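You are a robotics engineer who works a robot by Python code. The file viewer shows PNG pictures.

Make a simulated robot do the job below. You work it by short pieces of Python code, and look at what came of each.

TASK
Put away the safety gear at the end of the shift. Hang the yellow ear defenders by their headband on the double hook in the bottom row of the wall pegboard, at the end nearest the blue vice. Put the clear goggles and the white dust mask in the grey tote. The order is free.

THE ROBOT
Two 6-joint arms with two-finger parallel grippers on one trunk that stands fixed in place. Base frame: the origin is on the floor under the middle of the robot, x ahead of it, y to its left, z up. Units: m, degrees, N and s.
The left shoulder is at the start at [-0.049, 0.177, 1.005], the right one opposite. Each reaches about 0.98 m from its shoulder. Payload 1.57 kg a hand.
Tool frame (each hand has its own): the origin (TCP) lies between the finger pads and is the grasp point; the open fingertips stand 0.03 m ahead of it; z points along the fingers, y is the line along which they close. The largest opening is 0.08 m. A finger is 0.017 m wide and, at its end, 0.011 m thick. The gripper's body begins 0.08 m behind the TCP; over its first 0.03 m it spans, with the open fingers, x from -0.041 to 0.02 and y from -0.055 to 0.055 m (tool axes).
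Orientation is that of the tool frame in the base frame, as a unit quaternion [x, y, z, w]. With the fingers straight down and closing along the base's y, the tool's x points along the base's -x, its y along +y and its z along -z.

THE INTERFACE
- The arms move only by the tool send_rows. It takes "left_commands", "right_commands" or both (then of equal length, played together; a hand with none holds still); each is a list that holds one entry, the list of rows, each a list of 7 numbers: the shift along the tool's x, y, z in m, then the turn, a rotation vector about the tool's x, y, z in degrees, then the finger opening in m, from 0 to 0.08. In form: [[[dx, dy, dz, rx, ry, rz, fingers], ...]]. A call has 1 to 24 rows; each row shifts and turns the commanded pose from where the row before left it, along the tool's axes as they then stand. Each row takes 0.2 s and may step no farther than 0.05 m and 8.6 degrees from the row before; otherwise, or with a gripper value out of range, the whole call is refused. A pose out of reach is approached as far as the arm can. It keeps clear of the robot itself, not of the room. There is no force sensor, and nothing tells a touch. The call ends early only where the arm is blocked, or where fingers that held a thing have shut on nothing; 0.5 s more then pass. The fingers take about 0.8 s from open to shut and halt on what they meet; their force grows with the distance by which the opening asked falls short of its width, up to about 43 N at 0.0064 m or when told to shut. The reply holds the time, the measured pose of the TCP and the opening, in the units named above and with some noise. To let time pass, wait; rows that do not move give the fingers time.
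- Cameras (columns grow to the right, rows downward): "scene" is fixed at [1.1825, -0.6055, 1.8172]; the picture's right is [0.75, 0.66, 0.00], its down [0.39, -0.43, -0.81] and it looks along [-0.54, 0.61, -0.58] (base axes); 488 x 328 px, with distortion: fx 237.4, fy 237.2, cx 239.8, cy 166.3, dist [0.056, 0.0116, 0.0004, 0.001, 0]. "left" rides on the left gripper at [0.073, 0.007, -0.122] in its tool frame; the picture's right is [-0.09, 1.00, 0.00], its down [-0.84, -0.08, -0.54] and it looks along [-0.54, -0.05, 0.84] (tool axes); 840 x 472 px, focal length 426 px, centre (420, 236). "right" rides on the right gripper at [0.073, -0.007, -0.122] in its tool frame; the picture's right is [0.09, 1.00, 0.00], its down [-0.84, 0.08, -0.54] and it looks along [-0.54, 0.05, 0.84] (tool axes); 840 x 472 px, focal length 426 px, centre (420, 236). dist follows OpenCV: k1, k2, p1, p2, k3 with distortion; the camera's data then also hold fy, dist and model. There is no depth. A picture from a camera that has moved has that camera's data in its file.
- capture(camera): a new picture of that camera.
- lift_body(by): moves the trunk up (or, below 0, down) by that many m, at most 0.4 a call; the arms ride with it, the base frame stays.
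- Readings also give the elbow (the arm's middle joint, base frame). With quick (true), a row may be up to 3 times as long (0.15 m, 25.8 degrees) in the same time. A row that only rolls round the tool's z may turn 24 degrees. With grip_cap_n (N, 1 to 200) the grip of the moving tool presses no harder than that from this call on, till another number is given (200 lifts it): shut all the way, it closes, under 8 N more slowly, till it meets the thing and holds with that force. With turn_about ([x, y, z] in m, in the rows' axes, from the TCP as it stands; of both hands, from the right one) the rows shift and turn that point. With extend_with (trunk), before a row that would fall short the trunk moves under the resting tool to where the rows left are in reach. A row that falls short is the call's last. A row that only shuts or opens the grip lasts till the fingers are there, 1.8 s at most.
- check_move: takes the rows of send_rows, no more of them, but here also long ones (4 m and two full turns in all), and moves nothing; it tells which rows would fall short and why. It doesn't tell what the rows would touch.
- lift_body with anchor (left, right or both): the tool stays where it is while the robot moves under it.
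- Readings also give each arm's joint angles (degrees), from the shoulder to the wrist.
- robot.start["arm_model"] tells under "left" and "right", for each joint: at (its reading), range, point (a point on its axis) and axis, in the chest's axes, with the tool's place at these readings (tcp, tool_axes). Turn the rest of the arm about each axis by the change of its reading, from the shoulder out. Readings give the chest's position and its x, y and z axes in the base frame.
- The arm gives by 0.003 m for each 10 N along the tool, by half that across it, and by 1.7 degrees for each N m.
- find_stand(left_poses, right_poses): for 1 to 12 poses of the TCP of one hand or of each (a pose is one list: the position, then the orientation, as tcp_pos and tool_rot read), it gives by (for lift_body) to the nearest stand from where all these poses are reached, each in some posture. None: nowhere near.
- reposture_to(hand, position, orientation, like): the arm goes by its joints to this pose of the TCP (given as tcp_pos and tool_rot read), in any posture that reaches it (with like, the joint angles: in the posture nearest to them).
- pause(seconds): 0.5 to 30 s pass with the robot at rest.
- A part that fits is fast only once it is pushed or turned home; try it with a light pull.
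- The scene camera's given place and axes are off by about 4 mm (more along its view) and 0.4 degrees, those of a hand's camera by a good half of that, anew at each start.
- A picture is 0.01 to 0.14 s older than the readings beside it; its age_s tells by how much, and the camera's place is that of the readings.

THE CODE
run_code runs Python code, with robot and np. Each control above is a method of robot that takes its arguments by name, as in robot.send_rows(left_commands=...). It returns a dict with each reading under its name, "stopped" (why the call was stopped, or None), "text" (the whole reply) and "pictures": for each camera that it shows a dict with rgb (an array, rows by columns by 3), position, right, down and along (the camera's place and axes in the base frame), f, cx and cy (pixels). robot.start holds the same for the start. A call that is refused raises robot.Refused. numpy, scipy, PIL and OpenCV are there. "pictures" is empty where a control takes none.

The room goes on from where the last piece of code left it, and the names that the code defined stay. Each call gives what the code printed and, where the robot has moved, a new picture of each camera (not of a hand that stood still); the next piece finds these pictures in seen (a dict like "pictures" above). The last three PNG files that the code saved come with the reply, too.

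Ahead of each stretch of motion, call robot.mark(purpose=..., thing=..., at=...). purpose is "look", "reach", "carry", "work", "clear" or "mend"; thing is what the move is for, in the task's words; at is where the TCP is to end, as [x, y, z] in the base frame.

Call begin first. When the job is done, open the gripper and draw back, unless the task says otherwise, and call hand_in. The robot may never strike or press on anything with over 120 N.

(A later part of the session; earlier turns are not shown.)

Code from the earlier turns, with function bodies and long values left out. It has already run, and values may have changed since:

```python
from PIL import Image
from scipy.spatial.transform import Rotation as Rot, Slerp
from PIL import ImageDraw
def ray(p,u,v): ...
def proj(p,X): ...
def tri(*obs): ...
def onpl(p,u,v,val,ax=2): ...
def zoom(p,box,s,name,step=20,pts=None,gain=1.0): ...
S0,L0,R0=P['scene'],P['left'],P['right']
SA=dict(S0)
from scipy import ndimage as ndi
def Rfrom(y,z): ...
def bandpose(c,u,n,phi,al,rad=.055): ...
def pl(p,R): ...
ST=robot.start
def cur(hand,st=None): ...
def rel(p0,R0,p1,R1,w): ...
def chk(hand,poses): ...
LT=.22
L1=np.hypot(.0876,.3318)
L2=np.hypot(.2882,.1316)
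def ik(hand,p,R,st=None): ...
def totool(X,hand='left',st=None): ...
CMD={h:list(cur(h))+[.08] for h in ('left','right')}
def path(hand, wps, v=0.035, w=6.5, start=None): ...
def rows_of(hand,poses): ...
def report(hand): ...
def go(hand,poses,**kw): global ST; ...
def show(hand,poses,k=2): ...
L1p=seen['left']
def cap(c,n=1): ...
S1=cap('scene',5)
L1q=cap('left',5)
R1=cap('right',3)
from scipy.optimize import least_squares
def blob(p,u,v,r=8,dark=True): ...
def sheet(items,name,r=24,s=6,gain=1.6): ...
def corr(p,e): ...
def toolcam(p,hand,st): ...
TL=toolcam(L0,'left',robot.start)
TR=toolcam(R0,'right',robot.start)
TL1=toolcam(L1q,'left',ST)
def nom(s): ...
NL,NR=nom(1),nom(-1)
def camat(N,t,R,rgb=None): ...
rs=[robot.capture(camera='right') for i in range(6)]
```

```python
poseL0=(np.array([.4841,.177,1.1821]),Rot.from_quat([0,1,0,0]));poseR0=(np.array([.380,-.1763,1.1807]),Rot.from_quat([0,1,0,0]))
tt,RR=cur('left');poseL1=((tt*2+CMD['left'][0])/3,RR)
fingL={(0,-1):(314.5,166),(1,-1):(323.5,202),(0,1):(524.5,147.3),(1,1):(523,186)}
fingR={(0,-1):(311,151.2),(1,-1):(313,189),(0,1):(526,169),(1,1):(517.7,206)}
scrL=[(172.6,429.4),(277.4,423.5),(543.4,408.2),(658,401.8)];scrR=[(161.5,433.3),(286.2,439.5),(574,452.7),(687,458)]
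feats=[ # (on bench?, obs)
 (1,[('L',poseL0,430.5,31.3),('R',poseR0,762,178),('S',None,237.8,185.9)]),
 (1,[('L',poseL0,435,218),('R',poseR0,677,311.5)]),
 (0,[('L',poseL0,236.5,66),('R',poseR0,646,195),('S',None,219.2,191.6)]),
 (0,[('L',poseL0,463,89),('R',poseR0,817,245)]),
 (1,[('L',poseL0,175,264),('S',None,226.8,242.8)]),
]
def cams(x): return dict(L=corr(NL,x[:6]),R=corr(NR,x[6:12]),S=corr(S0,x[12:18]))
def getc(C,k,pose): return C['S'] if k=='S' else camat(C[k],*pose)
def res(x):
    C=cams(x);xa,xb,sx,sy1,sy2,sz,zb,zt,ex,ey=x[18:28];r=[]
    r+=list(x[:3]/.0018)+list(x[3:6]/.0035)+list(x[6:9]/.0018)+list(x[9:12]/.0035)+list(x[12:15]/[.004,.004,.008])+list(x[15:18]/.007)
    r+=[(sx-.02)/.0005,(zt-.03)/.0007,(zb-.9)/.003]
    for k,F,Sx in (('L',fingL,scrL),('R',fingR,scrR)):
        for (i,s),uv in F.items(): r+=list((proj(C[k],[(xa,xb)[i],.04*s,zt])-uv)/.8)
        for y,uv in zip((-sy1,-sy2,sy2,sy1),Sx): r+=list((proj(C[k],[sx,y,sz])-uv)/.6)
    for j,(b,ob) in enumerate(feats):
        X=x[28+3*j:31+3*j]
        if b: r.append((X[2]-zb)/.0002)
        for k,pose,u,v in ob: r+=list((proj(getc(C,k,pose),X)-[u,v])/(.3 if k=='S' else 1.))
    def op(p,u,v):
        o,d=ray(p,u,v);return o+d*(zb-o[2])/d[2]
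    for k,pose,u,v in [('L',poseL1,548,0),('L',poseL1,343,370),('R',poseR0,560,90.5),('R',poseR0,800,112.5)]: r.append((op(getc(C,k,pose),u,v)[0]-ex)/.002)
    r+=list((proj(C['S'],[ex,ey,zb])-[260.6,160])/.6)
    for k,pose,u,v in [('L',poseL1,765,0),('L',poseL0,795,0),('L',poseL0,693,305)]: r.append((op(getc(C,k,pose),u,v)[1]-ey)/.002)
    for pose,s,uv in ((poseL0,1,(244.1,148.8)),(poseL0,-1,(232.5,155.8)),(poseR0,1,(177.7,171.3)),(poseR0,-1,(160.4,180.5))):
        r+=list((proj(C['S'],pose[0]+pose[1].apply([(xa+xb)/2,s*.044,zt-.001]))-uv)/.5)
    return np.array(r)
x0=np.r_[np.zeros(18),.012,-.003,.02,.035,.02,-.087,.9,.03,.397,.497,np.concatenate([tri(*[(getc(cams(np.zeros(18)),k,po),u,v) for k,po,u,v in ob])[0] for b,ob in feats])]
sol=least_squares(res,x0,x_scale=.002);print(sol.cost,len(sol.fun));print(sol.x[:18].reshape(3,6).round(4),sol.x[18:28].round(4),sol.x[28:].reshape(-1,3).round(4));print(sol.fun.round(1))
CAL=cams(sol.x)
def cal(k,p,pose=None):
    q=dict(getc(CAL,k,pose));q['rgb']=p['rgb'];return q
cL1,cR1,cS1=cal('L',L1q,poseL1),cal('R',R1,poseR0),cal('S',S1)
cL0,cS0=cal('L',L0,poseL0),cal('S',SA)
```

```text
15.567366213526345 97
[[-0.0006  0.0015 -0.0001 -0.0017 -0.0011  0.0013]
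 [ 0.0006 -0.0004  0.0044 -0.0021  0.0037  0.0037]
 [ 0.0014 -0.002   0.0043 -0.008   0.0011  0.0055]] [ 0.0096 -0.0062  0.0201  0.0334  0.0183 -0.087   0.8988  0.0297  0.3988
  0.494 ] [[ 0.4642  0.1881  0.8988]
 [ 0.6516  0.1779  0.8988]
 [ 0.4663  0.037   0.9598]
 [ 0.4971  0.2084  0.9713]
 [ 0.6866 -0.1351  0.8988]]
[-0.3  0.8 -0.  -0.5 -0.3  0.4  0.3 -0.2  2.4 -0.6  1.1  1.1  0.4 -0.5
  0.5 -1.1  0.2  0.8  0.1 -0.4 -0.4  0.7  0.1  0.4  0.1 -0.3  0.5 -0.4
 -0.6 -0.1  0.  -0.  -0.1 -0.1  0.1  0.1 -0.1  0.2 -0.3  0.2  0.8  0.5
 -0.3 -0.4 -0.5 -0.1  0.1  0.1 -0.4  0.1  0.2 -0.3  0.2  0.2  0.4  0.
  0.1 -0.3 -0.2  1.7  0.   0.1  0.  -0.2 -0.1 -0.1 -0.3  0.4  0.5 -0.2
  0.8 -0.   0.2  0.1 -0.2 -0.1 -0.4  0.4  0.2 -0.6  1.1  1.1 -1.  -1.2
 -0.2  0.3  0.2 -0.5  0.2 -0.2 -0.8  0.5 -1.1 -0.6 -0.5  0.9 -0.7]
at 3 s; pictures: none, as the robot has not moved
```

```python
def bandframe(yaw,tilt):
    # columns s,u,(-n); yaw of u from -x toward +y, tilt>0 band end lower
    u=np.array([-np.cos(yaw)*np.cos(tilt),np.sin(yaw)*np.cos(tilt),-np.sin(tilt)]);s=np.array([np.sin(yaw),np.cos(yaw),0]);return np.c_[s,u,np.cross(s,u)]
def band_sdf(Q,a,b,W,T,rr=.004):
    k=np.hypot(Q[...,0]/a,Q[...,1]/b);g=np.hypot(Q[...,0]/a**2,Q[...,1]/b**2);rho=k*(k-1)/g
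    q=np.stack([abs(rho)-(T/2-rr),abs(Q[...,2])-(W/2-rr)],-1)
    return np.linalg.norm(np.clip(q,0,None),axis=-1)+np.minimum(q.max(-1),0)-rr
def silres(obs,c,M,shape):
    r=[]
    for p,uvs,sg in obs:
        for u,v in uvs:
            o,d=ray(p,u,v);t0=(c-o)@d;X=o+np.outer(t0+np.linspace(-.09,.09,500),d);Q=(X-c)@M
            s=band_sdf(Q,*shape)+np.clip(-.02-Q[:,1],0,None);r.append(s.min()/sg)
    return r
obs=[(cL1,[(561,257),(570,237),(582,218.5),(600,201.5),(625,189),(650,182.5),(680,180.5),(710,185),(740,195),(765,210),(575,285),(576,265),(582,245),(592,231),(615,218),(640,212.7),(660,212),(685,215),(710,223.5),(730,237)],.0005),
     (cR1,[(790,222),(805,210),(820,203.5),(838,201),(838,224),(825,231),(812,243)],.0012),
     (cS1,[(258,173.0),(253,173.9),(263,173.6),(248.4,179),(249,176.3),(258,177.3),(253,178),(250.5,181)],.002)]
def f(x):
    M=bandframe(x[3],x[4]);c=x[:3]
    r=silres(obs,c,M,x[5:9])
    es,eu,eh=x[9:12]
    r+=list((proj(cL1,c+M@[es,eu,eh])-[792,238])/2)+list((proj(cL1,c+M@[es,eu,-eh])-[771,261])/2)
    r+=list((proj(cR1,c+M@[-es,eu,eh])-[796,255])/1.5)+list((proj(cR1,c+M@[-es,eu,-eh])-[777,246])/1.5)
    return np.array(r)
sb=least_squares(f,[.525,.29,.93,.39,.1,.055,.056,.03,.01,.052,-.02,.009],x_scale=[.001]*3+[.02]*2+[.001]*7,diff_step=1e-4)
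print(sb.x.round(4),np.degrees(sb.x[3:5]),sb.fun.round(1))
cB=sb.x[:3];MB=bandframe(*sb.x[3:5]);SH=sb.x[5:9]
def bandpts(c,M,hs=(-1,1)):
    a,b,W,T=SH
    return [c+M@[a*np.sin(t),b*np.cos(t),h*W/2] for t in np.radians(np.arange(-100,101,10)) for h in hs]
zoom(cL1,(420,100,840,472),3,'a.png',gain=1.8,pts=bandpts(cB,MB))
print(onpl(cR1,769,313,.9713),(onpl(cR1,769,313,.9713)-cB)@MB,onpl(cL0,592,133,.9713))
```

```text
[ 0.5394  0.2871  0.924   0.3599  0.1739  0.0543  0.0596  0.0336  0.0062
  0.0534 -0.0127  0.0111] [20.61807873  9.96143566] [ 0.2  0.4  0.1  0.2 -0.4 -0.3  0.4  0.3  0.1 -1.6  0.1  0.5  1.  -0.8
 -0.1  0.8  0.4 -0.9 -1.4  0.7  0.5  1.2  0.7 -0.8  0.5 -0.3  0.1  0.5
  0.1  0.6 -0.3  0.4 -1.5 -1.5 -0.5  1.4  2.6 -1.8 -2.5 -0.7 -0.3  0.
 -0.3]
[0.5833 0.2096 0.9713] [-0.05711324 -0.07549891  0.03476122] [0.5413 0.3108 0.9713]
at 3 s; pictures: a.png
```

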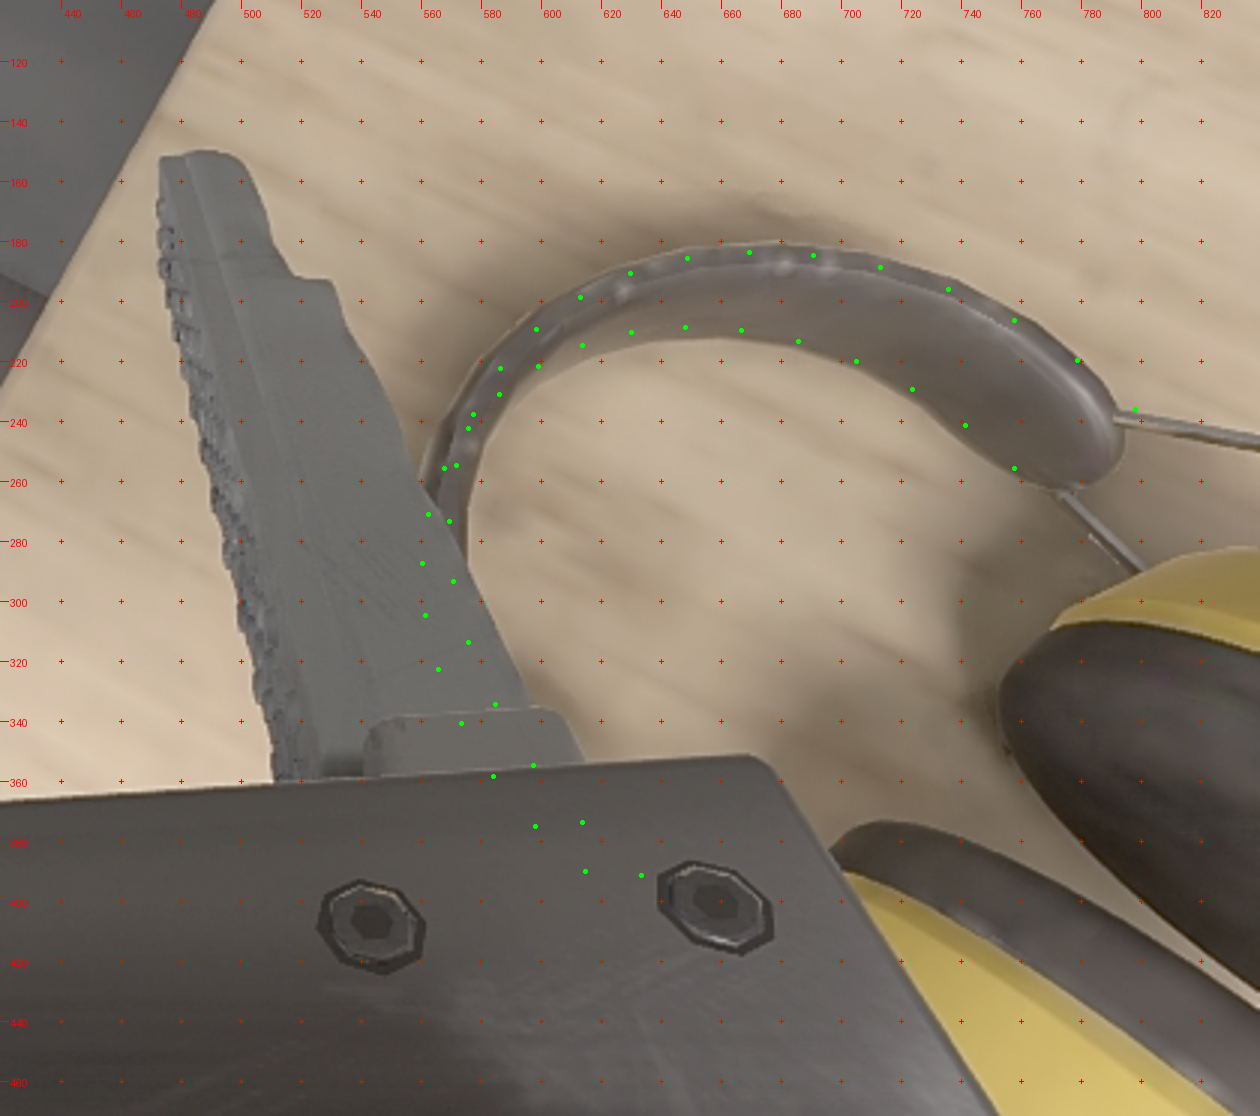

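```python
def grasp_in_band(phi,al,e,dh=0.):
    a,b,W,T=SH;ph=np.radians(phi);A=np.radians(al)
    r=np.array([-np.sin(ph),np.cos(ph),0]);t=np.array([np.cos(ph),np.sin(ph),0]);n=np.array([0,0,-1.])
    g=np.array([a*a*r[0],b*b*r[1],0])/np.hypot(a*r[0],b*r[1])+[0,0,dh]
    R=Rfrom(-r,n*np.cos(A)+t*np.sin(A));return g+R.apply([-.0015,0,e-.03]),R
def grip_pts(w):
    P_=[]
    for s in (-1,1):
        for z in np.linspace(-.08,.03,45):
            th=.011 if z>.005 else .015
            for x in (-.007,.0015,.010):
                for y in (w/2,w/2+th/2,w/2+th): P_.append([x,s*y,z])
    for z in (-.077,-.09,-.1,-.11):
        Y=.042 if z>-.08 else .052
        for x in (-.02,0,.02):
            for y in np.linspace(-Y,Y,15): P_.append([x,y,z])
        for y in (-.02,0,.02): P_.append([-.041,y,min(z,-.085)])
    return np.array(P_)
def cup_d(Q):
    a,b=.052,.040;q=Q-[0,-.075,0];k=np.hypot(q[:,1]/a,q[:,2]/b);g=np.hypot(q[:,1]/a**2,q[:,2]/b**2);rho=k*(k-1)/g
    return np.hypot(np.clip(rho,0,None),np.clip(abs(Q[:,0])-.064,0,None))
RB=Rot.from_matrix(MB);RW=Rot.from_matrix(np.c_[[1,0,0],[0,0,1],[0,-1,0]])
for phi in (50,55,60):
    for al in (42,45,48):
        g,G=grasp_in_band(phi,al,.013,.001);Q=g+G.apply(grip_pts(.028));X=cB+RB.apply(Q)
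        print(phi,al,'minz',X[:,2].min().round(4),'cup',cup_d(Q).min().round(4),ik('left',cB+RB.apply(g),RB*G),ik('left',np.array([.665,.43,1.478+.025])+RW.apply(g),RW*G))
```

```text
50 42 minz 0.8998 cup 0.021 (np.float64(0.5012), array([ -4.1,  30. , 111.3,  32.1,  97.5,  54. ])) (np.float64(0.6413), array([  8.6,  27.4,  54.8, 129.6,  62.2, 109.5]))
50 45 minz 0.8998 cup 0.0163 (np.float64(0.5056), array([ -4.9,  31.5, 111.6,  34.5,  99.7,  53.8])) (np.float64(0.6333), array([  9.6,  25.1,  57.8, 133.3,  60.5, 107.1]))
50 48 minz 0.8999 cup 0.0116 (np.float64(0.51), array([ -5.6,  33.1, 112. ,  36.8, 101.9,  53.6])) (np.float64(0.626), array([ 10.7,  23.3,  60.2, 137.1,  58.9, 104.6]))
55 42 minz 0.9008 cup 0.0194 (np.float64(0.5154), array([ -3.7,  31.9, 109.3,  30.1,  99.9,  50.4])) (np.float64(0.6389), array([  8.4,  27.9,  57. , 130.7,  65.5, 105.4]))
55 45 minz 0.9008 cup 0.0148 (np.float64(0.5204), array([ -4.4,  33.6, 109.5,  32.3, 102.2,  50.2])) (np.float64(0.6312), array([  9.4,  25.8,  59.9, 134.2,  64. , 103.3]))
55 48 minz 0.9009 cup 0.0101 (np.float64(0.5254), array([ -5.1,  35.2, 109.8,  34.6, 104.5,  50.2])) (np.float64(0.624), array([ 10.5,  24.2,  62.3, 137.9,  62.7, 100.9]))
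60 42 minz 0.9018 cup 0.0171 (np.float64(0.5293), array([ -3.2,  33.9, 107.4,  27.9, 102.2,  46.7])) (np.float64(0.638), array([  8.3,  29. ,  58.6, 131.5,  68.9, 101.5]))
60 45 minz 0.9019 cup 0.0137 (np.float64(0.5349), array([ -3.9,  35.6, 107.4,  30. , 104.6,  46.6])) (np.float64(0.6306), array([  9.2,  27.1,  61.5, 134.9,  67.6,  99.6]))
60 48 minz 0.9019 cup 0.009 (np.float64(0.5404), array([ -4.5,  37.4, 107.5,  32.1, 106.9,  46.6])) (np.float64(0.6238), array([ 10.2,  25.7,  63.8, 138.5,  66.5,  97.5]))
at 3 s; pictures: none, as the robot has not moved
```

```python
g,G=grasp_in_band(58,44,.013,.002);g=g+G.apply([0,.0015,0])
pb,Rb=cB+RB.apply(g),RB*G
robot.mark(purpose='reach',thing='yellow ear defenders',at=pb.round(3).tolist())
go('left',path('left',[(pb+[0,0,.04],Rb,.032)]))
def pose_now(hand):
    t,R=cur(hand);return ((t+CMD[hand][0])/2,R)
cL=cal('L',cap('left',2),pose_now('left'))
zoom(cL,(280,100,760,400),2.5,'a.png',gain=1.8,pts=bandpts(cB,MB))
print(pb)
```

```text
left t 4.5 tcp [0.498  0.2483 0.9729] err mm [-1.3 -0.1 -0.3] rot err [0.06 0.13 0.19] w 0.0328 j [-3.7, 31.7, 0.0, 102.1, -30.2, 103.0, -48.0] chest [-0.0777, 0.0002, 1.0087] stopped None
[0.49933824 0.248434   0.93319166]
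at 4 s; pictures: scene, left, a.png
```

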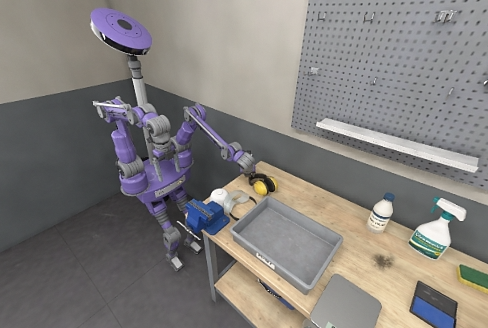

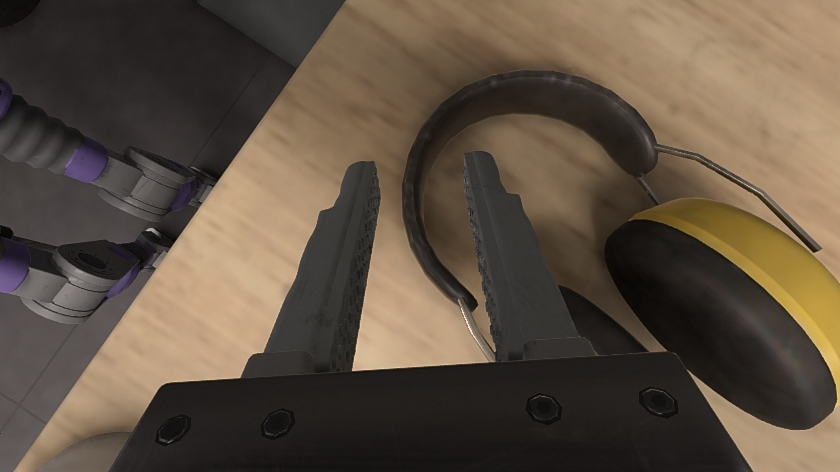

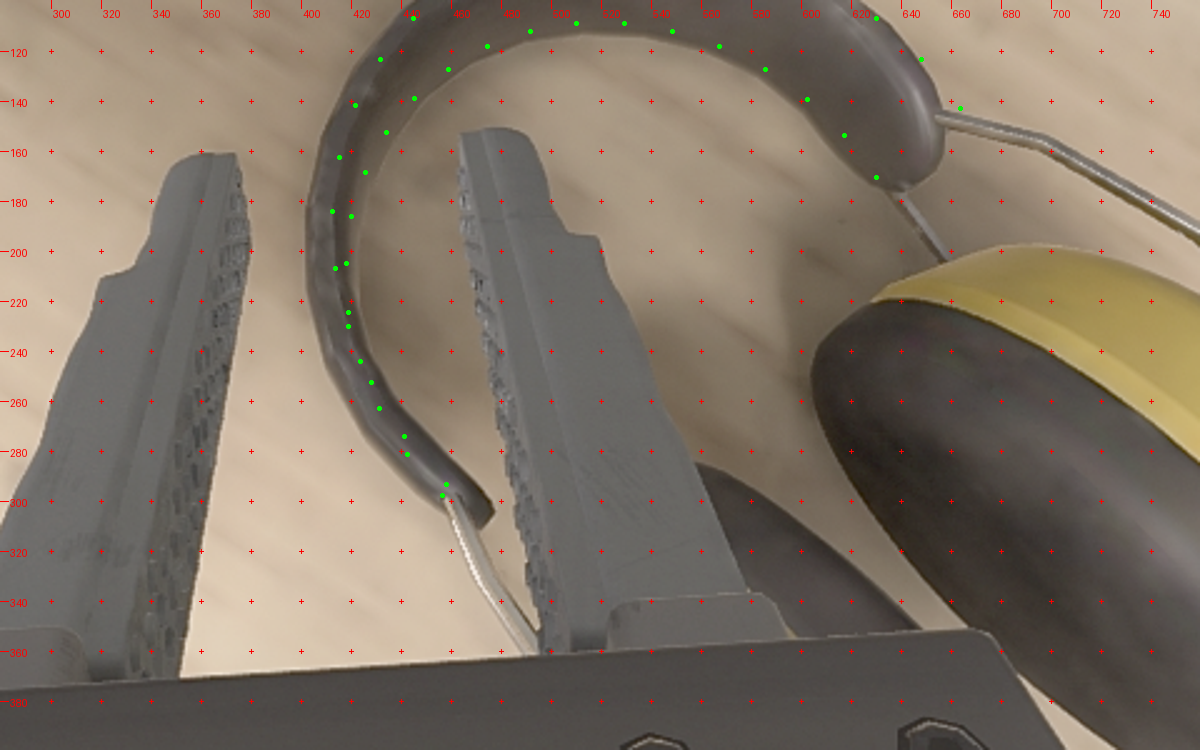

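```python
cL2=cL
pb=pb+Rb.apply([0,-.001,0])
go('left',path('left',[(pb,Rb,.032)],v=.018)+[(pb,Rb,0.)])
cL=cal('L',cap('left',2),pose_now('left'));cL3=cL
zoom(cL,(280,0,840,400),2,'a.png',gain=1.8,pts=bandpts(cB,MB))
```

```text
left t 6.0 tcp [0.4977 0.2458 0.9326] err mm [-0.9 -2.  -0.5] rot err [-0.02  0.05  0.07] w 0.014 j [-3.9, 34.3, 0.0, 108.0, -30.2, 103.0, -48.0] chest [-0.0778, 0.0002, 1.0087] stopped None
at 6 s; pictures: scene, left, a.png
```

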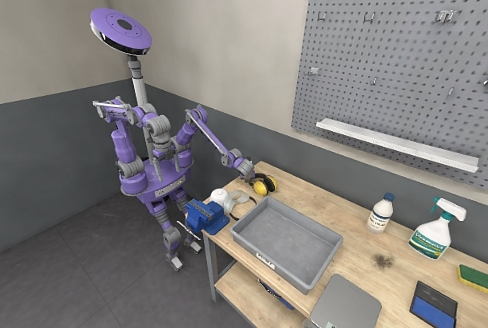

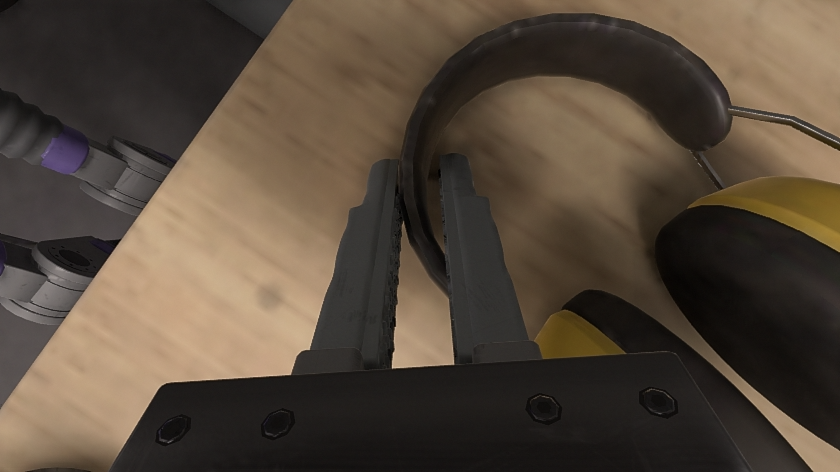

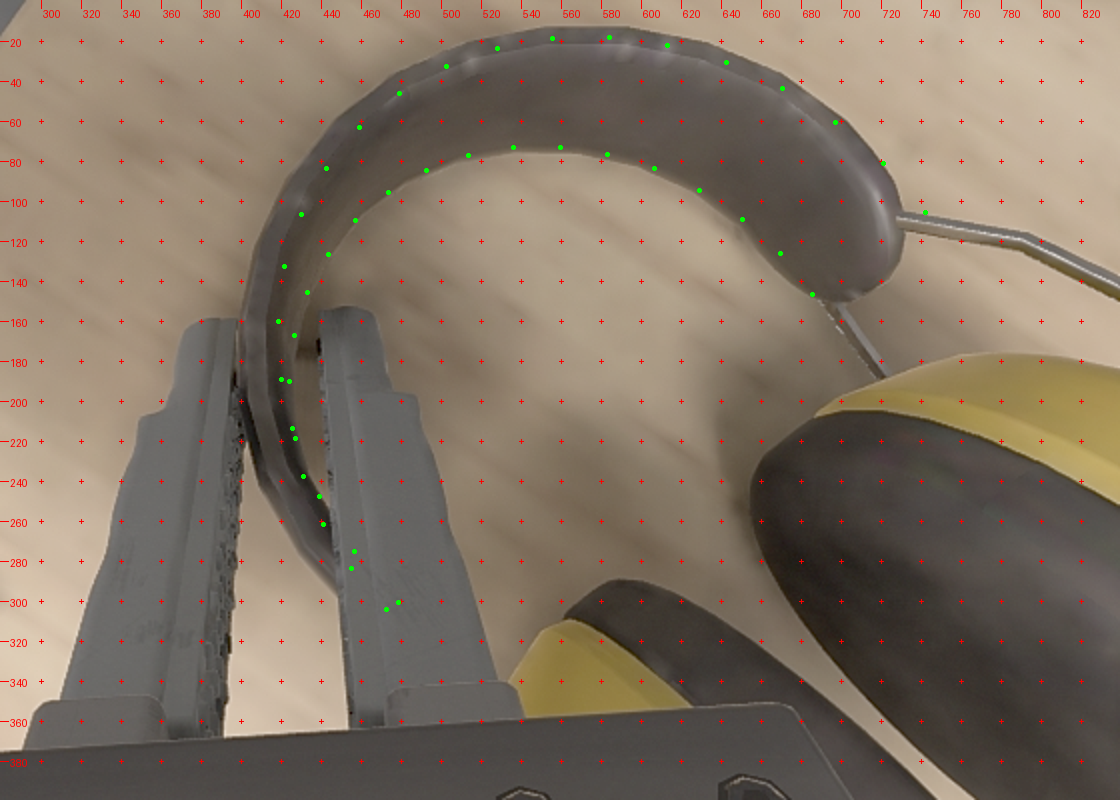

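```python
pw=np.array([.665,.43,1.478])+RW.apply(g)
robot.mark(purpose='carry',thing='yellow ear defenders',at=pw.round(3).tolist())
go('left',path('left',[(pb+[-.005,0,.07],Rb,0.)],v=.025))
cL=cal('L',cap('left',2),pose_now('left'));cL4=cL
t,R=pose_now('left');RBn=R*G.inv();cBn=t-RBn.apply(g)
zoom(cL,(280,0,840,400),2,'a.png',gain=1.8,pts=bandpts(cBn,RBn.as_matrix()))
```

```text
left t 7.7 tcp [0.4925 0.2479 1.0027] err mm [-1.1  0.1 -0.4] rot err [-0.27  0.29  0.18] w 0.0117 j [-3.8, 29.1, 0.0, 98.3, -30.1, 103.0, -48.1] chest [-0.0776, 0.0002, 1.0087] stopped None
at 8 s; pictures: scene, left, a.png
```

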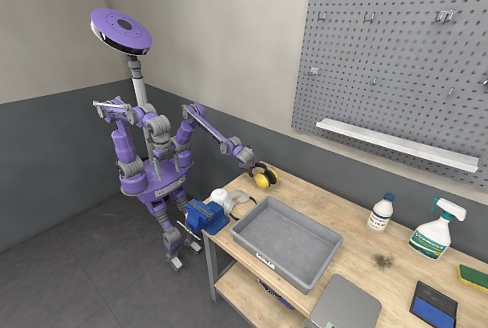

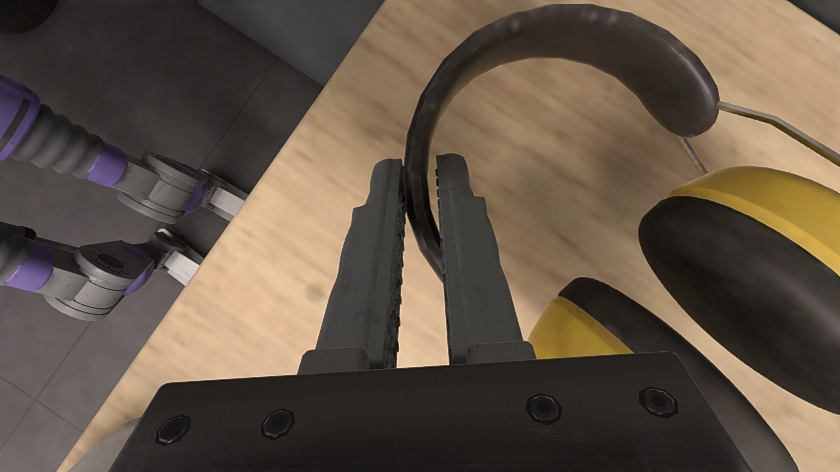

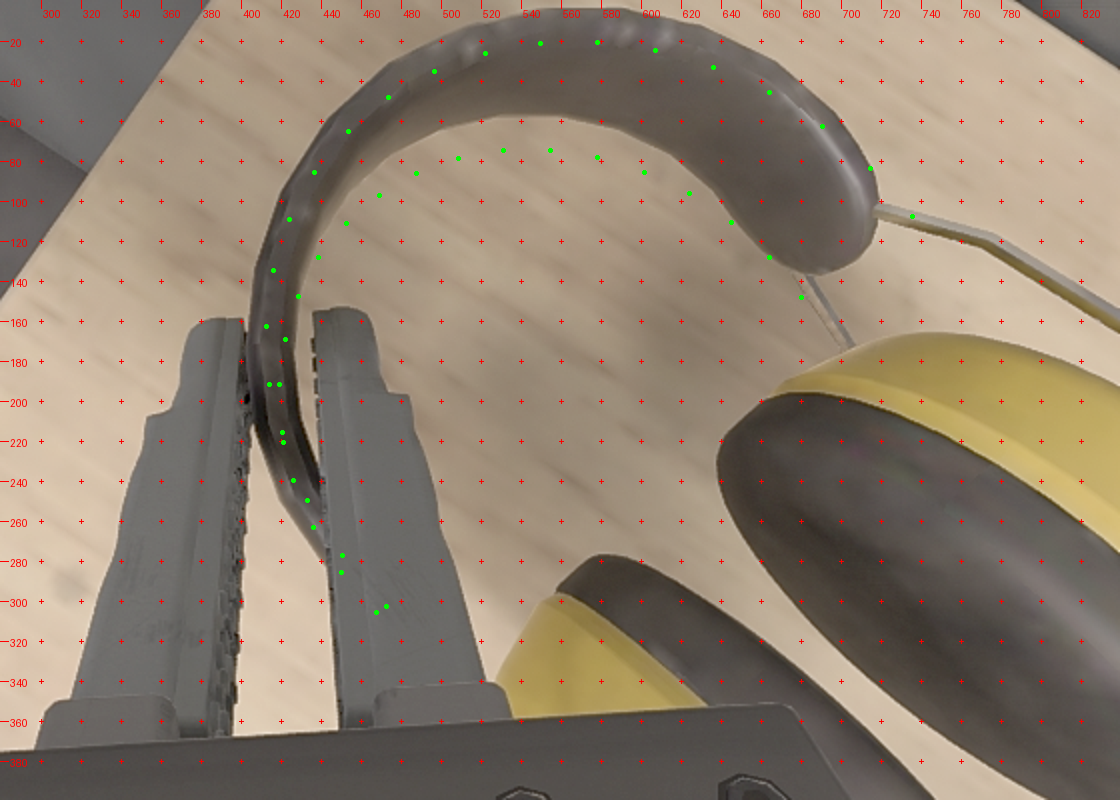

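```python
ES=sb.x[9:12].copy()
def fit_inhand(sil,wires,c0,R0_,cam=None):
    cam=cam or CAL['L']
    def f(x):
        R=R0_*Rot.from_rotvec(x[3:]);c=x[:3];M=R.as_matrix()
        r=silres([(cam,sil,.0005)],c,M,SH)
        for h,uv in zip((1,-1),wires): r+=list((proj(cam,c+M@[ES[0],ES[1],h*ES[2]])-uv)/3)
        r+=list((c+M@gc-(c0+R0_.apply(gc)))/.002)
        return np.array(r)
    s=least_squares(f,np.r_[c0,0.01,0.01,0.01],x_scale=[.001]*3+[.02]*3,diff_step=1e-3)
    print('fit rot',np.degrees(s.x[3:]).round(1),'c',s.x[:3].round(4),s.fun.round(1))
    return s.x[:3],R0_*Rot.from_rotvec(s.x[3:])
gc=g+G.apply([0,0,.012])
cT0,RT0=-G.inv().apply(g),G.inv()
# refine the shape with the two later bench views
obs2=obs+[(cL2,[(402,200),(406,162),(422,126),(445,101),(480,80),(530,70),(580,76),(620,97),(424,200),(428,172),(445,146),(480,122),(515,114),(560,119),(590,135),(410,242),(428,275),(436,256)],.0005)]
def f(x):
    M=bandframe(x[3],x[4]);c=x[:3];c2=c+x[12:15]
    r=silres(obs,c,M,x[5:9])+silres(obs2[3:],c2,M,x[5:9])+list(x[12:15]/.001)
    es,eu,eh=x[9:12]
    r+=list((proj(cL1,c+M@[es,eu,eh])-[792,238])/2)+list((proj(cL1,c+M@[es,eu,-eh])-[771,261])/2)
    r+=list((proj(cL2,c2+M@[es,eu,eh])-[654,146])/2)+list((proj(cL2,c2+M@[es,eu,-eh])-[638,175])/2)
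    r+=list((proj(cR1,c+M@[-es,eu,eh])-[796,255])/1.5)+list((proj(cR1,c+M@[-es,eu,-eh])-[777,246])/1.5)
    return np.array(r)
sb2=least_squares(f,np.r_[sb.x,.0003,.0003,.0003],x_scale=[.001]*3+[.02]*2+[.001]*10,diff_step=1e-4);print(sb2.x.round(4),sb2.cost)
SH=sb2.x[5:9];ES=sb2.x[9:12]
cT,RT=fit_inhand([(405,160),(412,115),(428,80),(455,50),(500,19),(560,4),(620,10),(670,35),(700,63),(427,160),(433,125),(455,92),(490,66),(535,57),(585,62),(620,80)],[(717,104),(682,135)],cT0,RT0)
def hand_for(c,Rband):
    R=Rband*RT.inv();return np.array(c)-R.apply(cT),R
for c in ([.655,.32,1.49],[.665,.43,1.50]):
    print(hand_for(c,RW)[0],ik('left',*hand_for(c,RW)))
```

```text
[ 5.370e-01  2.879e-01  9.241e-01  3.509e-01  1.917e-01  5.390e-02
  5.680e-02  3.310e-02  6.700e-03  5.290e-02 -1.500e-02  1.150e-02
 -5.000e-04 -9.000e-04  2.000e-04] 35.7490704707246
fit rot [11.7 -3.1  4.5] c [-0.0014  0.053   0.021 ] [ 0.1  0.8  0.8 -1.  -1.  -0.8  0.2  0.  -0.5  1.5 -0.8 -0.8 -1.1  0.9
 -0.4 -0.5  0.4  2.4 -1.7 -2.4  0.  -0.4  0. ]
[0.60526801 0.3053405  1.5137015 ] (np.float64(0.6443), array([ -6.3,  28.2,  53.2, 117.1,  77.5, 115.9]))
[0.61526801 0.4153405  1.5237015 ] (np.float64(0.6583), array([  5.9,  36.1,  44.4, 118.9,  66.8, 109.9]))
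at 8 s; pictures: none, as the robot has not moved
```

```python
def Rwall(yaw=0,tilt=0,roll=0): return Rot.from_euler('z',-yaw,degrees=True)*Rot.from_euler('x',tilt,degrees=True)*Rot.from_euler('y',roll,degrees=True)*RW
th=np.linspace(0,2*np.pi,40)
OBJ=np.array([[s,-.075+a*np.cos(t),b*np.sin(t)] for s,a,b in ((-.066,.035,.028),(-.04,.051,.039),(-.01,.051,.039),(.01,.051,.039),(.04,.051,.039),(.066,.035,.028)) for t in th]+bandpts(np.zeros(3),np.eye(3)))
for yaw,tilt,roll in ((0,0,0),(10,0,0),(15,0,0),(10,4,0),(10,0,8),(10,0,-8)):
    Rw_=Rwall(yaw,tilt,roll);c=np.array([.665,.425,1.555])-Rw_.apply([0,.055,0]);print(yaw,tilt,roll,ik('left',*hand_for(c,Rw_)),(c+Rw_.apply(OBJ))[:,1].max().round(4))
def fk(hand,j):
    C=np.array(ST['chest axes']).T;C=Rot.from_matrix(C);c=np.array(ST['chest position'])
    j1,j2,j4=np.radians(j[:3]);Z=Rot.from_euler('z',j1)
    w=Z.apply([L1*np.sin(j2)+L2*np.sin(j4)+.1,0,L1*np.cos(j2)+L2*np.cos(j4)])+[.03,.1766 if hand=='left' else -.1766,0]
    R=Z*Rot.from_euler('XYX',j[3:],degrees=True)*Rot.from_euler('y',90,degrees=True)
    return c+C.apply(w+R.apply([0,0,LT])),C*R
pP,RP=hand_for([.655,.325,1.495],Rwall(10,2))
ja=ik('left',*CMD['left'][:2])[1];jb=ik('left',pP,RP)[1]
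wps=[]
for k in (.25,.5,.75):
    q,Q=fk('left',ja+(jb-ja)*k);print(q.round(3));q[1]=np.interp(k,[0,.5,1],[CMD['left'][0][1],.26,pP[1]]);wps.append((q,Q,0))
B=path('left',wps+[(pP,RP,0)],v=.033,w=6)
for q,Q,w in B[::2]:
    X=q+Q.apply(cT+RT.apply(OBJ));print(q.round(3),*ik('left',q,Q),X.min(0).round(3),X.max(0).round(3))
print(len(B),robot.check_move(left_commands=[rows_of('left',B[-24:])])['text'])
```

```text
0 0 0 (np.float64(0.6579), array([  5.3,  35.7,  44.8, 118.8,  67.3, 110.2])) 0.464
10 0 0 (np.float64(0.6363), array([  8.6,  23.5,  54.4, 123.9,  56.1, 102.2])) 0.4703
15 0 0 (np.float64(0.6276), array([ 10.6,  20.3,  56.4, 127.7,  50.5,  97. ])) 0.473
10 4 0 (np.float64(0.6288), array([  9.6,  22.4,  57.8, 128.6,  56.5, 100.7])) 0.4793
10 0 8 (np.float64(0.6397), array([  9.3,  22.5,  51. , 122.1,  51.5, 109.8])) 0.4734
10 0 -8 (np.float64(0.6371), array([  8. ,  26. ,  56.2, 125.1,  60.8,  95.2])) 0.4671
[0.536 0.317 1.113]
[0.571 0.355 1.249]
[0.594 0.355 1.391]
[0.498 0.248 1.012] 0.5457 [ -4.6  28.8  97.4  32.2 102.4  48.8] [0.478 0.193 0.955] [0.667 0.345 1.039]
[0.515 0.251 1.053] 0.557 [ -7.1  28.3  93.3  41.1 100.7  53. ] [0.502 0.182 0.993] [0.689 0.344 1.085]
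[0.533 0.253 1.102] 0.5689 [-9.5 27.9 88.8 50.9 99.  58.4] [0.525 0.172 1.037] [0.709 0.341 1.136]
[0.549 0.256 1.156] 0.58 [-11.4  27.4  84.4  60.6  97.3  64.5] [0.544 0.167 1.081] [0.726 0.337 1.196]
[0.563 0.258 1.211] 0.5895 [-12.7  26.9  80.4  70.1  95.4  71.4] [0.561 0.168 1.123] [0.738 0.33  1.256]
[0.575 0.262 1.268] 0.598 [-13.2  26.3  76.4  79.5  93.1  78.6] [0.575 0.173 1.165] [0.745 0.326 1.316]
[0.585 0.272 1.322] 0.6025 [-12.5  24.9  73.2  88.6  89.2  85.6] [0.585 0.189 1.205] [0.748 0.327 1.372]
[0.592 0.285 1.375] 0.6063 [-10.9  23.2  69.8  96.9  84.   92.7] [0.593 0.213 1.244] [0.747 0.331 1.424]
[0.597 0.297 1.426] 0.6116 [ -8.9  21.7  65.9 104.4  78.7  99.8] [0.596 0.234 1.284] [0.74  0.335 1.47 ]
[0.601 0.307 1.472] 0.6153 [ -6.4  20.2  62.7 112.6  73.  105.3] [0.592 0.256 1.324] [0.733 0.343 1.511]
[0.603 0.316 1.51 ] 0.6175 [ -3.5  18.7  60.1 120.6  67.4 108.6] [0.587 0.277 1.361] [0.727 0.367 1.544]
22 every row is in reach
at 8 s; pictures: scene
```

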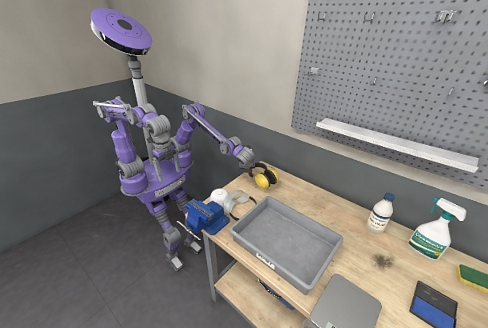

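```python
go('left',B)
cL5=cal('L',cap('left',3),pose_now('left'));cS5=cal('S',cap('scene',4))
t,R=pose_now('left')
zoom(cL5,(280,0,840,400),2,'a.png',gain=1.3,pts=bandpts(t+R.apply(cT),(R*RT).as_matrix()))
zoom(cS5,(230,45,340,135),10,'b.png',step=10)
```

```text
left t 12.5 tcp [0.6029 0.3194 1.5183] err mm [-0.4  1.   0.1] rot err [-0.09 -0.09  0.35] w 0.0118 j [-2.8, 18.7, 0.0, 59.4, -122.4, 66.3, -109.1] chest [-0.0776, 0.0003, 1.0087] stopped None
at 12 s; pictures: scene, left, a.png, b.png
```

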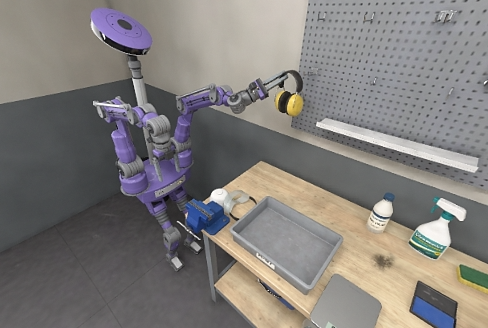

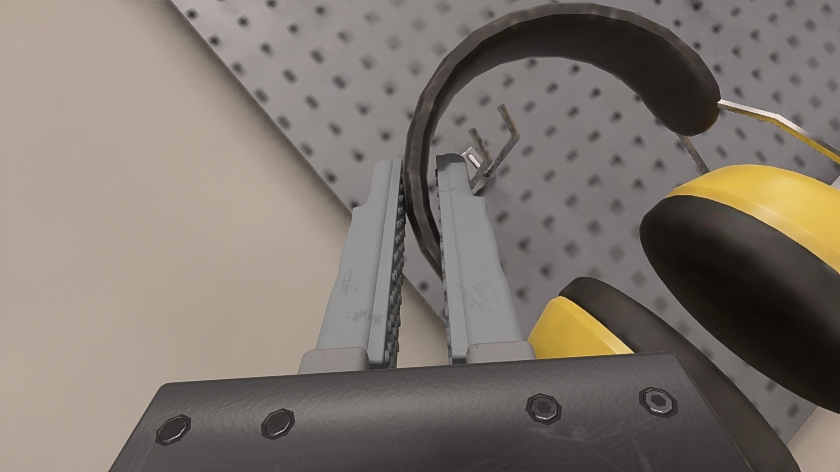

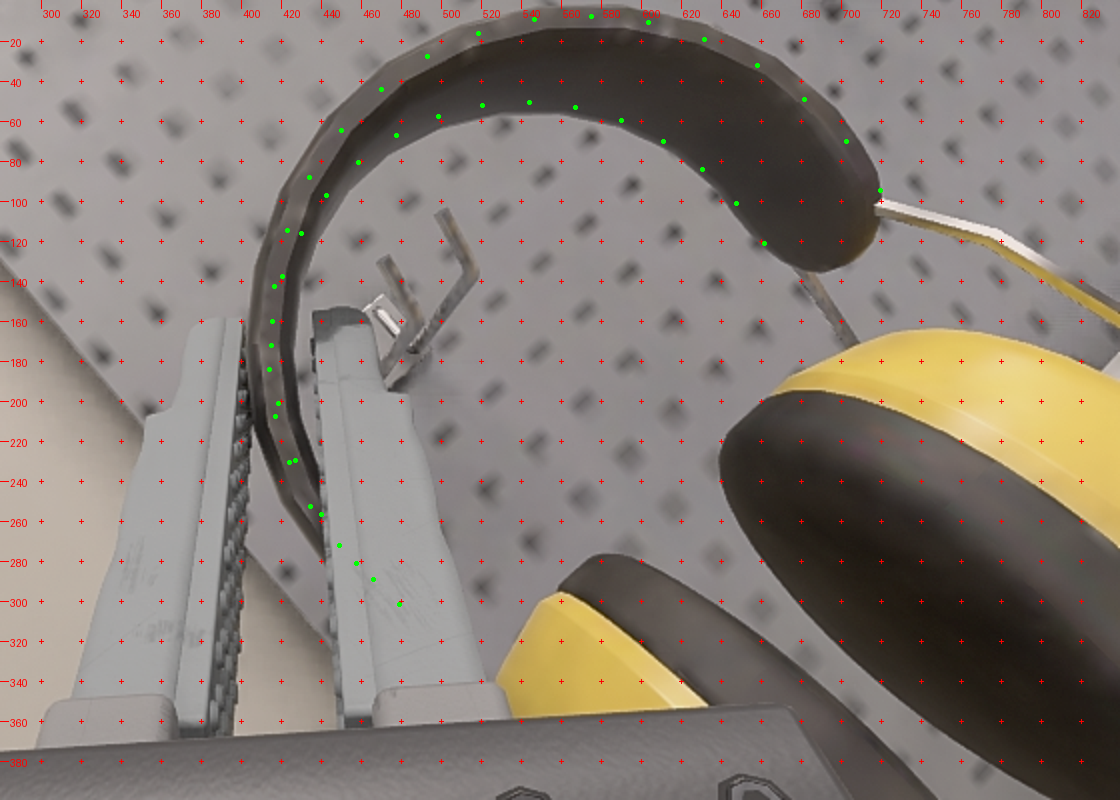

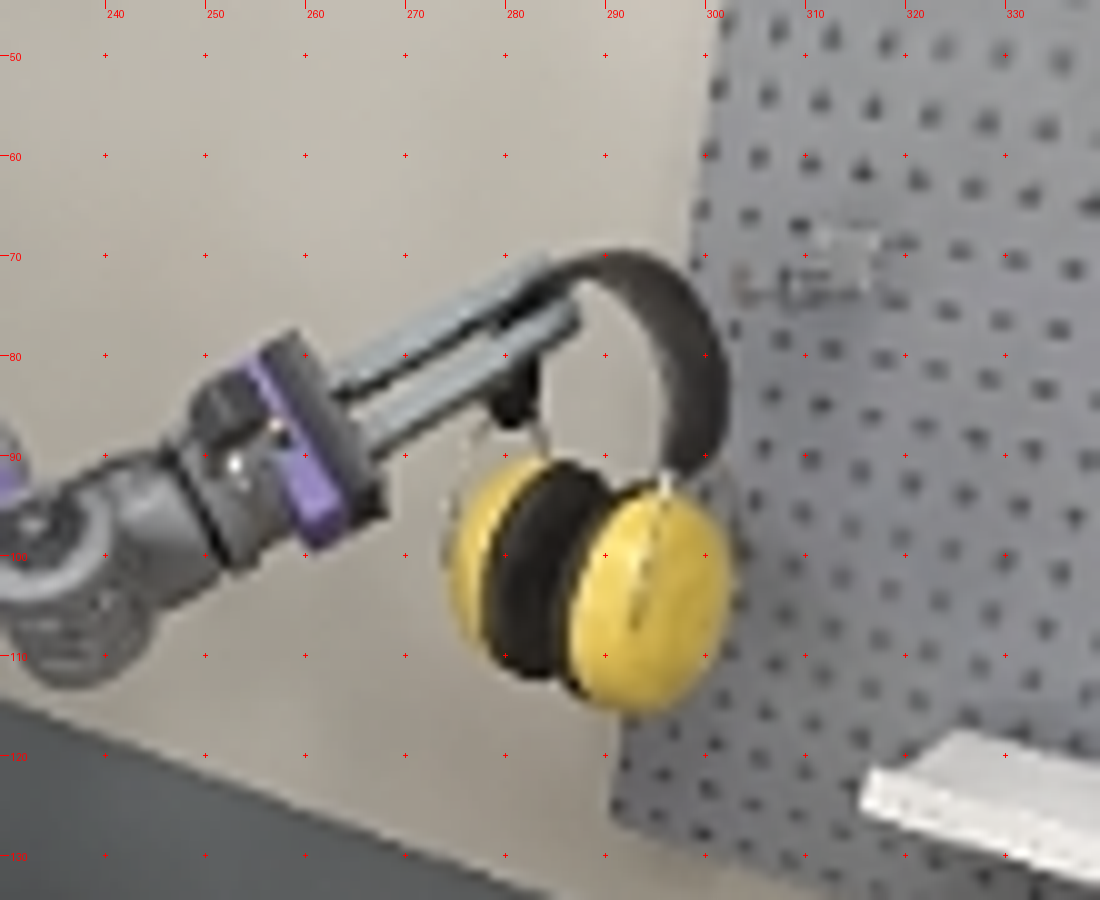

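```python
zoom(cL5,(440,90,540,210),9,'a.png',step=10)
print('near tip',tri((cL5,471,129),(cS0,303.5,71.0)))
print('far tip',tri((cL5,500.5,105.5),(cS0,308,71.3)))
print('near bend',tri((cL5,488.5,161),(cS0,304,74.5)))
print('far bend',tri((cL5,515.5,137),(cS0,308.4,75.3)))
# board plane from hole pitch in the hand camera
g_=cL5['rgb'].astype(float).mean(2);dog=ndi.gaussian_filter(g_,9)-ndi.gaussian_filter(g_,3)
mx=(ndi.maximum_filter(dog,15)==dog)&(dog>8)&(ndi.minimum_filter(ndi.gaussian_filter(g_,6),21)>95)
H=[(u,v) for v,u in zip(*np.nonzero(mx)) if 5<v<460 and 5<u<835 and onpl(cL5,u,v,.475,1)[0]>.605 and not(340<u<530 and v>100)]
print(len(H))
best=[]
for Y in np.arange(.45,.50,.001):
    X=np.array([onpl(cL5,u,v,Y,1) for u,v in H]);z=np.exp(2j*np.pi*X[:,[0,2]]/.0254).mean(0);best.append((abs(z).sum(),Y,np.angle(z)/2/np.pi*.0254))
print(max(best,key=lambda b:b[0]));YB=max(best,key=lambda b:b[0])[1]
print([ (onpl(cS0,u,v,YB,1)[[0,2]]+.0127)%.0254-.0127 for u,v in [(305.4,60.3),(310.5,61),(332.4,64.2),(302,83),(311.6,85)]])
print([onpl(cS0,u,v,YB-.002,1) for u,v in [(310.5,66.5),(318,67.5),(316.5,73.5)]])
zoom(cS5,(250,55,330,125),14,'b.png',step=10,pts=t+R.apply(cT+RT.apply(OBJ)))
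```

```text
near tip (array([0.6707, 0.3906, 1.5408]), [[0.5, 0.3], [-0.0, -0.1]])
far tip (array([0.692 , 0.3908, 1.5417]), [[-1.4, -0.7], [0.0, 0.2]])
near bend (array([0.6706, 0.4011, 1.5233]), [[-1.1, -0.6], [0.0, 0.2]])
far bend (array([0.692 , 0.4005, 1.5237]), [[-0.8, -0.5], [0.0, 0.1]])
74
(np.float64(1.9111258853866588), np.float64(0.47800000000000004), array([-0.00287466, -0.00992367]))
[array([-0.008 , -0.0125]), array([-0.008 , -0.0122]), array([-0.0079, -0.012 ]), array([-0.0071, -0.0113]), array([-0.0075, -0.0111])]
[array([0.6579, 0.476 , 1.5407]), array([0.6942, 0.476 , 1.5417]), array([0.6925, 0.476 , 1.5161])]
at 12 s; pictures: a.png, b.png
```

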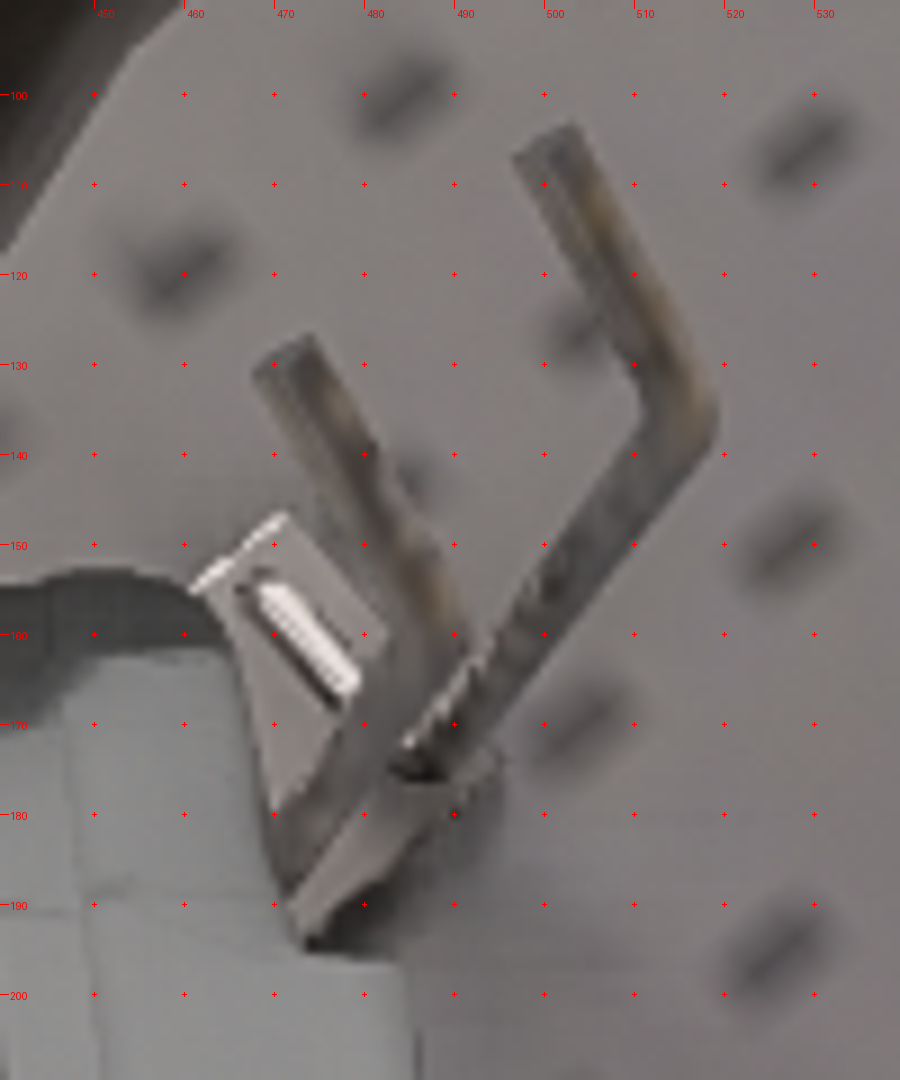

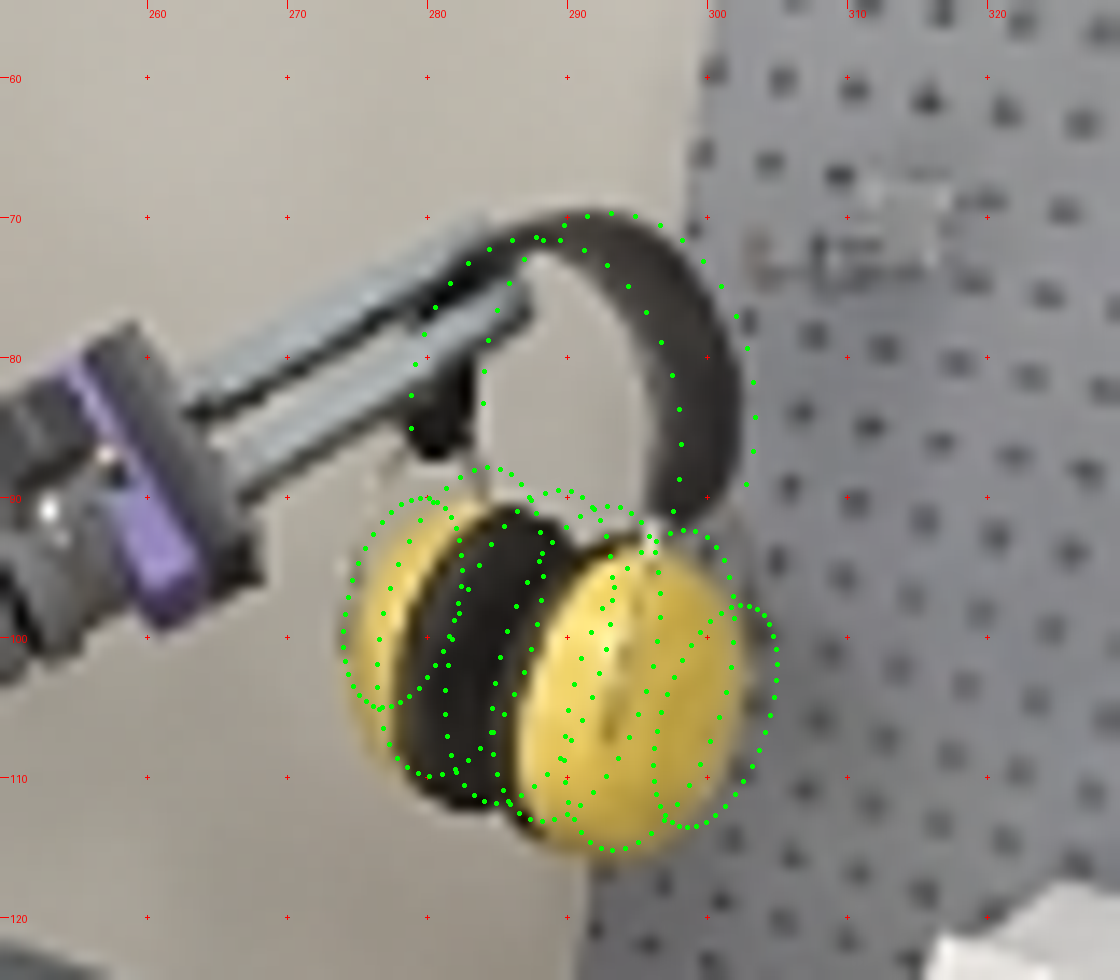

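```python
cSw=dict(cS0);cSw['position']=cS0['position']+[.004,0,.0015]
HK={n:tri((cL5,*a),(cSw,*b))[0] for n,a,b in [('nt',(471,129),(303.5,71)),('ft',(500,105.3),(308,71.3)),('nb',(487.5,162),(304,74.5)),('fb',(515.3,136.5),(308.4,75.3))]}
print(HK,onpl(cL5,486,173.5,.475,1))
def hookpts(HK):
    o=[]
    for a,b in (('nt','nb'),('ft','fb')):
        o+=list(np.linspace(HK[a],HK[b],12))+list(np.linspace(HK[b],[HK[b][0],.475,HK[b][2]-.002],30))
    return np.array(o)
from scipy.spatial.distance import cdist
def clear(q,Q,w=.013,held=True):
    Hp=hookpts(HK);c=q+Q.apply(cT);Rb_=Q*RT
    return dict(band=round(band_sdf(Rb_.inv().apply(Hp-c),*SH).min()-.0022,4),finger=round(cdist(q+Q.apply(grip_pts(w)),Hp).min()-.0022,4),ymax=round((c+Rb_.apply(OBJ))[:,1].max(),4),D=ik('left',q,Q)[0])
for c,yaw,tilt in [((.674,.365,1.502),12,1),((.674,.385,1.502),12,1),((.674,.40,1.502),12,0),((.675,.415,1.502),11,0),((.677,.427,1.496),9,0),((.679,.43,1.485),8,0),((.681,.43,1.476),7,0),((.682,.43,1.474),6,0)]:
    print(c,yaw,clear(*hand_for(c,Rwall(yaw,tilt))))
```

```text
{'nt': array([0.6726, 0.3947, 1.5413]), 'ft': array([0.694 , 0.3946, 1.5423]), 'nb': array([0.672 , 0.4061, 1.5234]), 'fb': array([0.6941, 0.4043, 1.5242])} [0.6955 0.475  1.5206]
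(0.674, 0.365, 1.502) 12 {'band': np.float64(0.0184), 'finger': np.float64(0.0269), 'ymax': np.float64(0.4127), 'D': np.float64(0.6344)}
(0.674, 0.385, 1.502) 12 {'band': np.float64(0.0071), 'finger': np.float64(0.016), 'ymax': np.float64(0.4327), 'D': np.float64(0.6352)}
(0.674, 0.4, 1.502) 12 {'band': np.float64(0.0053), 'finger': np.float64(0.0164), 'ymax': np.float64(0.4464), 'D': np.float64(0.6383)}
(0.675, 0.415, 1.502) 11 {'band': np.float64(0.0051), 'finger': np.float64(0.0174), 'ymax': np.float64(0.4609), 'D': np.float64(0.642)}
(0.677, 0.427, 1.496) 9 {'band': np.float64(0.0112), 'finger': np.float64(0.0131), 'ymax': np.float64(0.4717), 'D': np.float64(0.6443)}
(0.679, 0.43, 1.485) 8 {'band': np.float64(0.0083), 'finger': np.float64(0.0111), 'ymax': np.float64(0.4742), 'D': np.float64(0.6406)}
(0.681, 0.43, 1.476) 7 {'band': np.float64(0.001), 'finger': np.float64(0.0153), 'ymax': np.float64(0.4736), 'D': np.float64(0.6382)}
(0.682, 0.43, 1.474) 6 {'band': np.float64(-0.0006), 'finger': np.float64(0.0165), 'ymax': np.float64(0.4729), 'D': np.float64(0.6398)}
at 12 s; pictures: none, as the robot has not moved
```

```python
pF,RF=hand_for((.683,.429,1.474),Rwall(5,0))
robot.mark(purpose='carry',thing='yellow ear defenders',at=pF.round(3).tolist())
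go('left',path('left',[(*hand_for((.678,.368,1.504),Rwall(12,0)),0)],v=.025))
cL6=cal('L',cap('left',3),pose_now('left'));cS6=cal('S',cap('scene',4))
t,R=pose_now('left')
zoom(cL6,(400,0,640,220),5,'a.png',step=10,gain=1.3,pts=np.r_[bandpts(t+R.apply(cT),(R*RT).as_matrix()),hookpts(HK)[::2]])
zoom(cS6,(260,50,340,125),14,'b.png',step=10)
```

```text
left t 13.8 tcp [0.6249 0.3643 1.5272] err mm [-1.4  0.3 -0.5] rot err [ 0.11  0.15 -0.07] w 0.0118 j [2.7, 24.6, 0.0, 52.8, -122.9, 59.3, -104.8] chest [-0.0779, 0.0002, 1.0087] stopped None
at 14 s; pictures: scene, left, a.png, b.png
```

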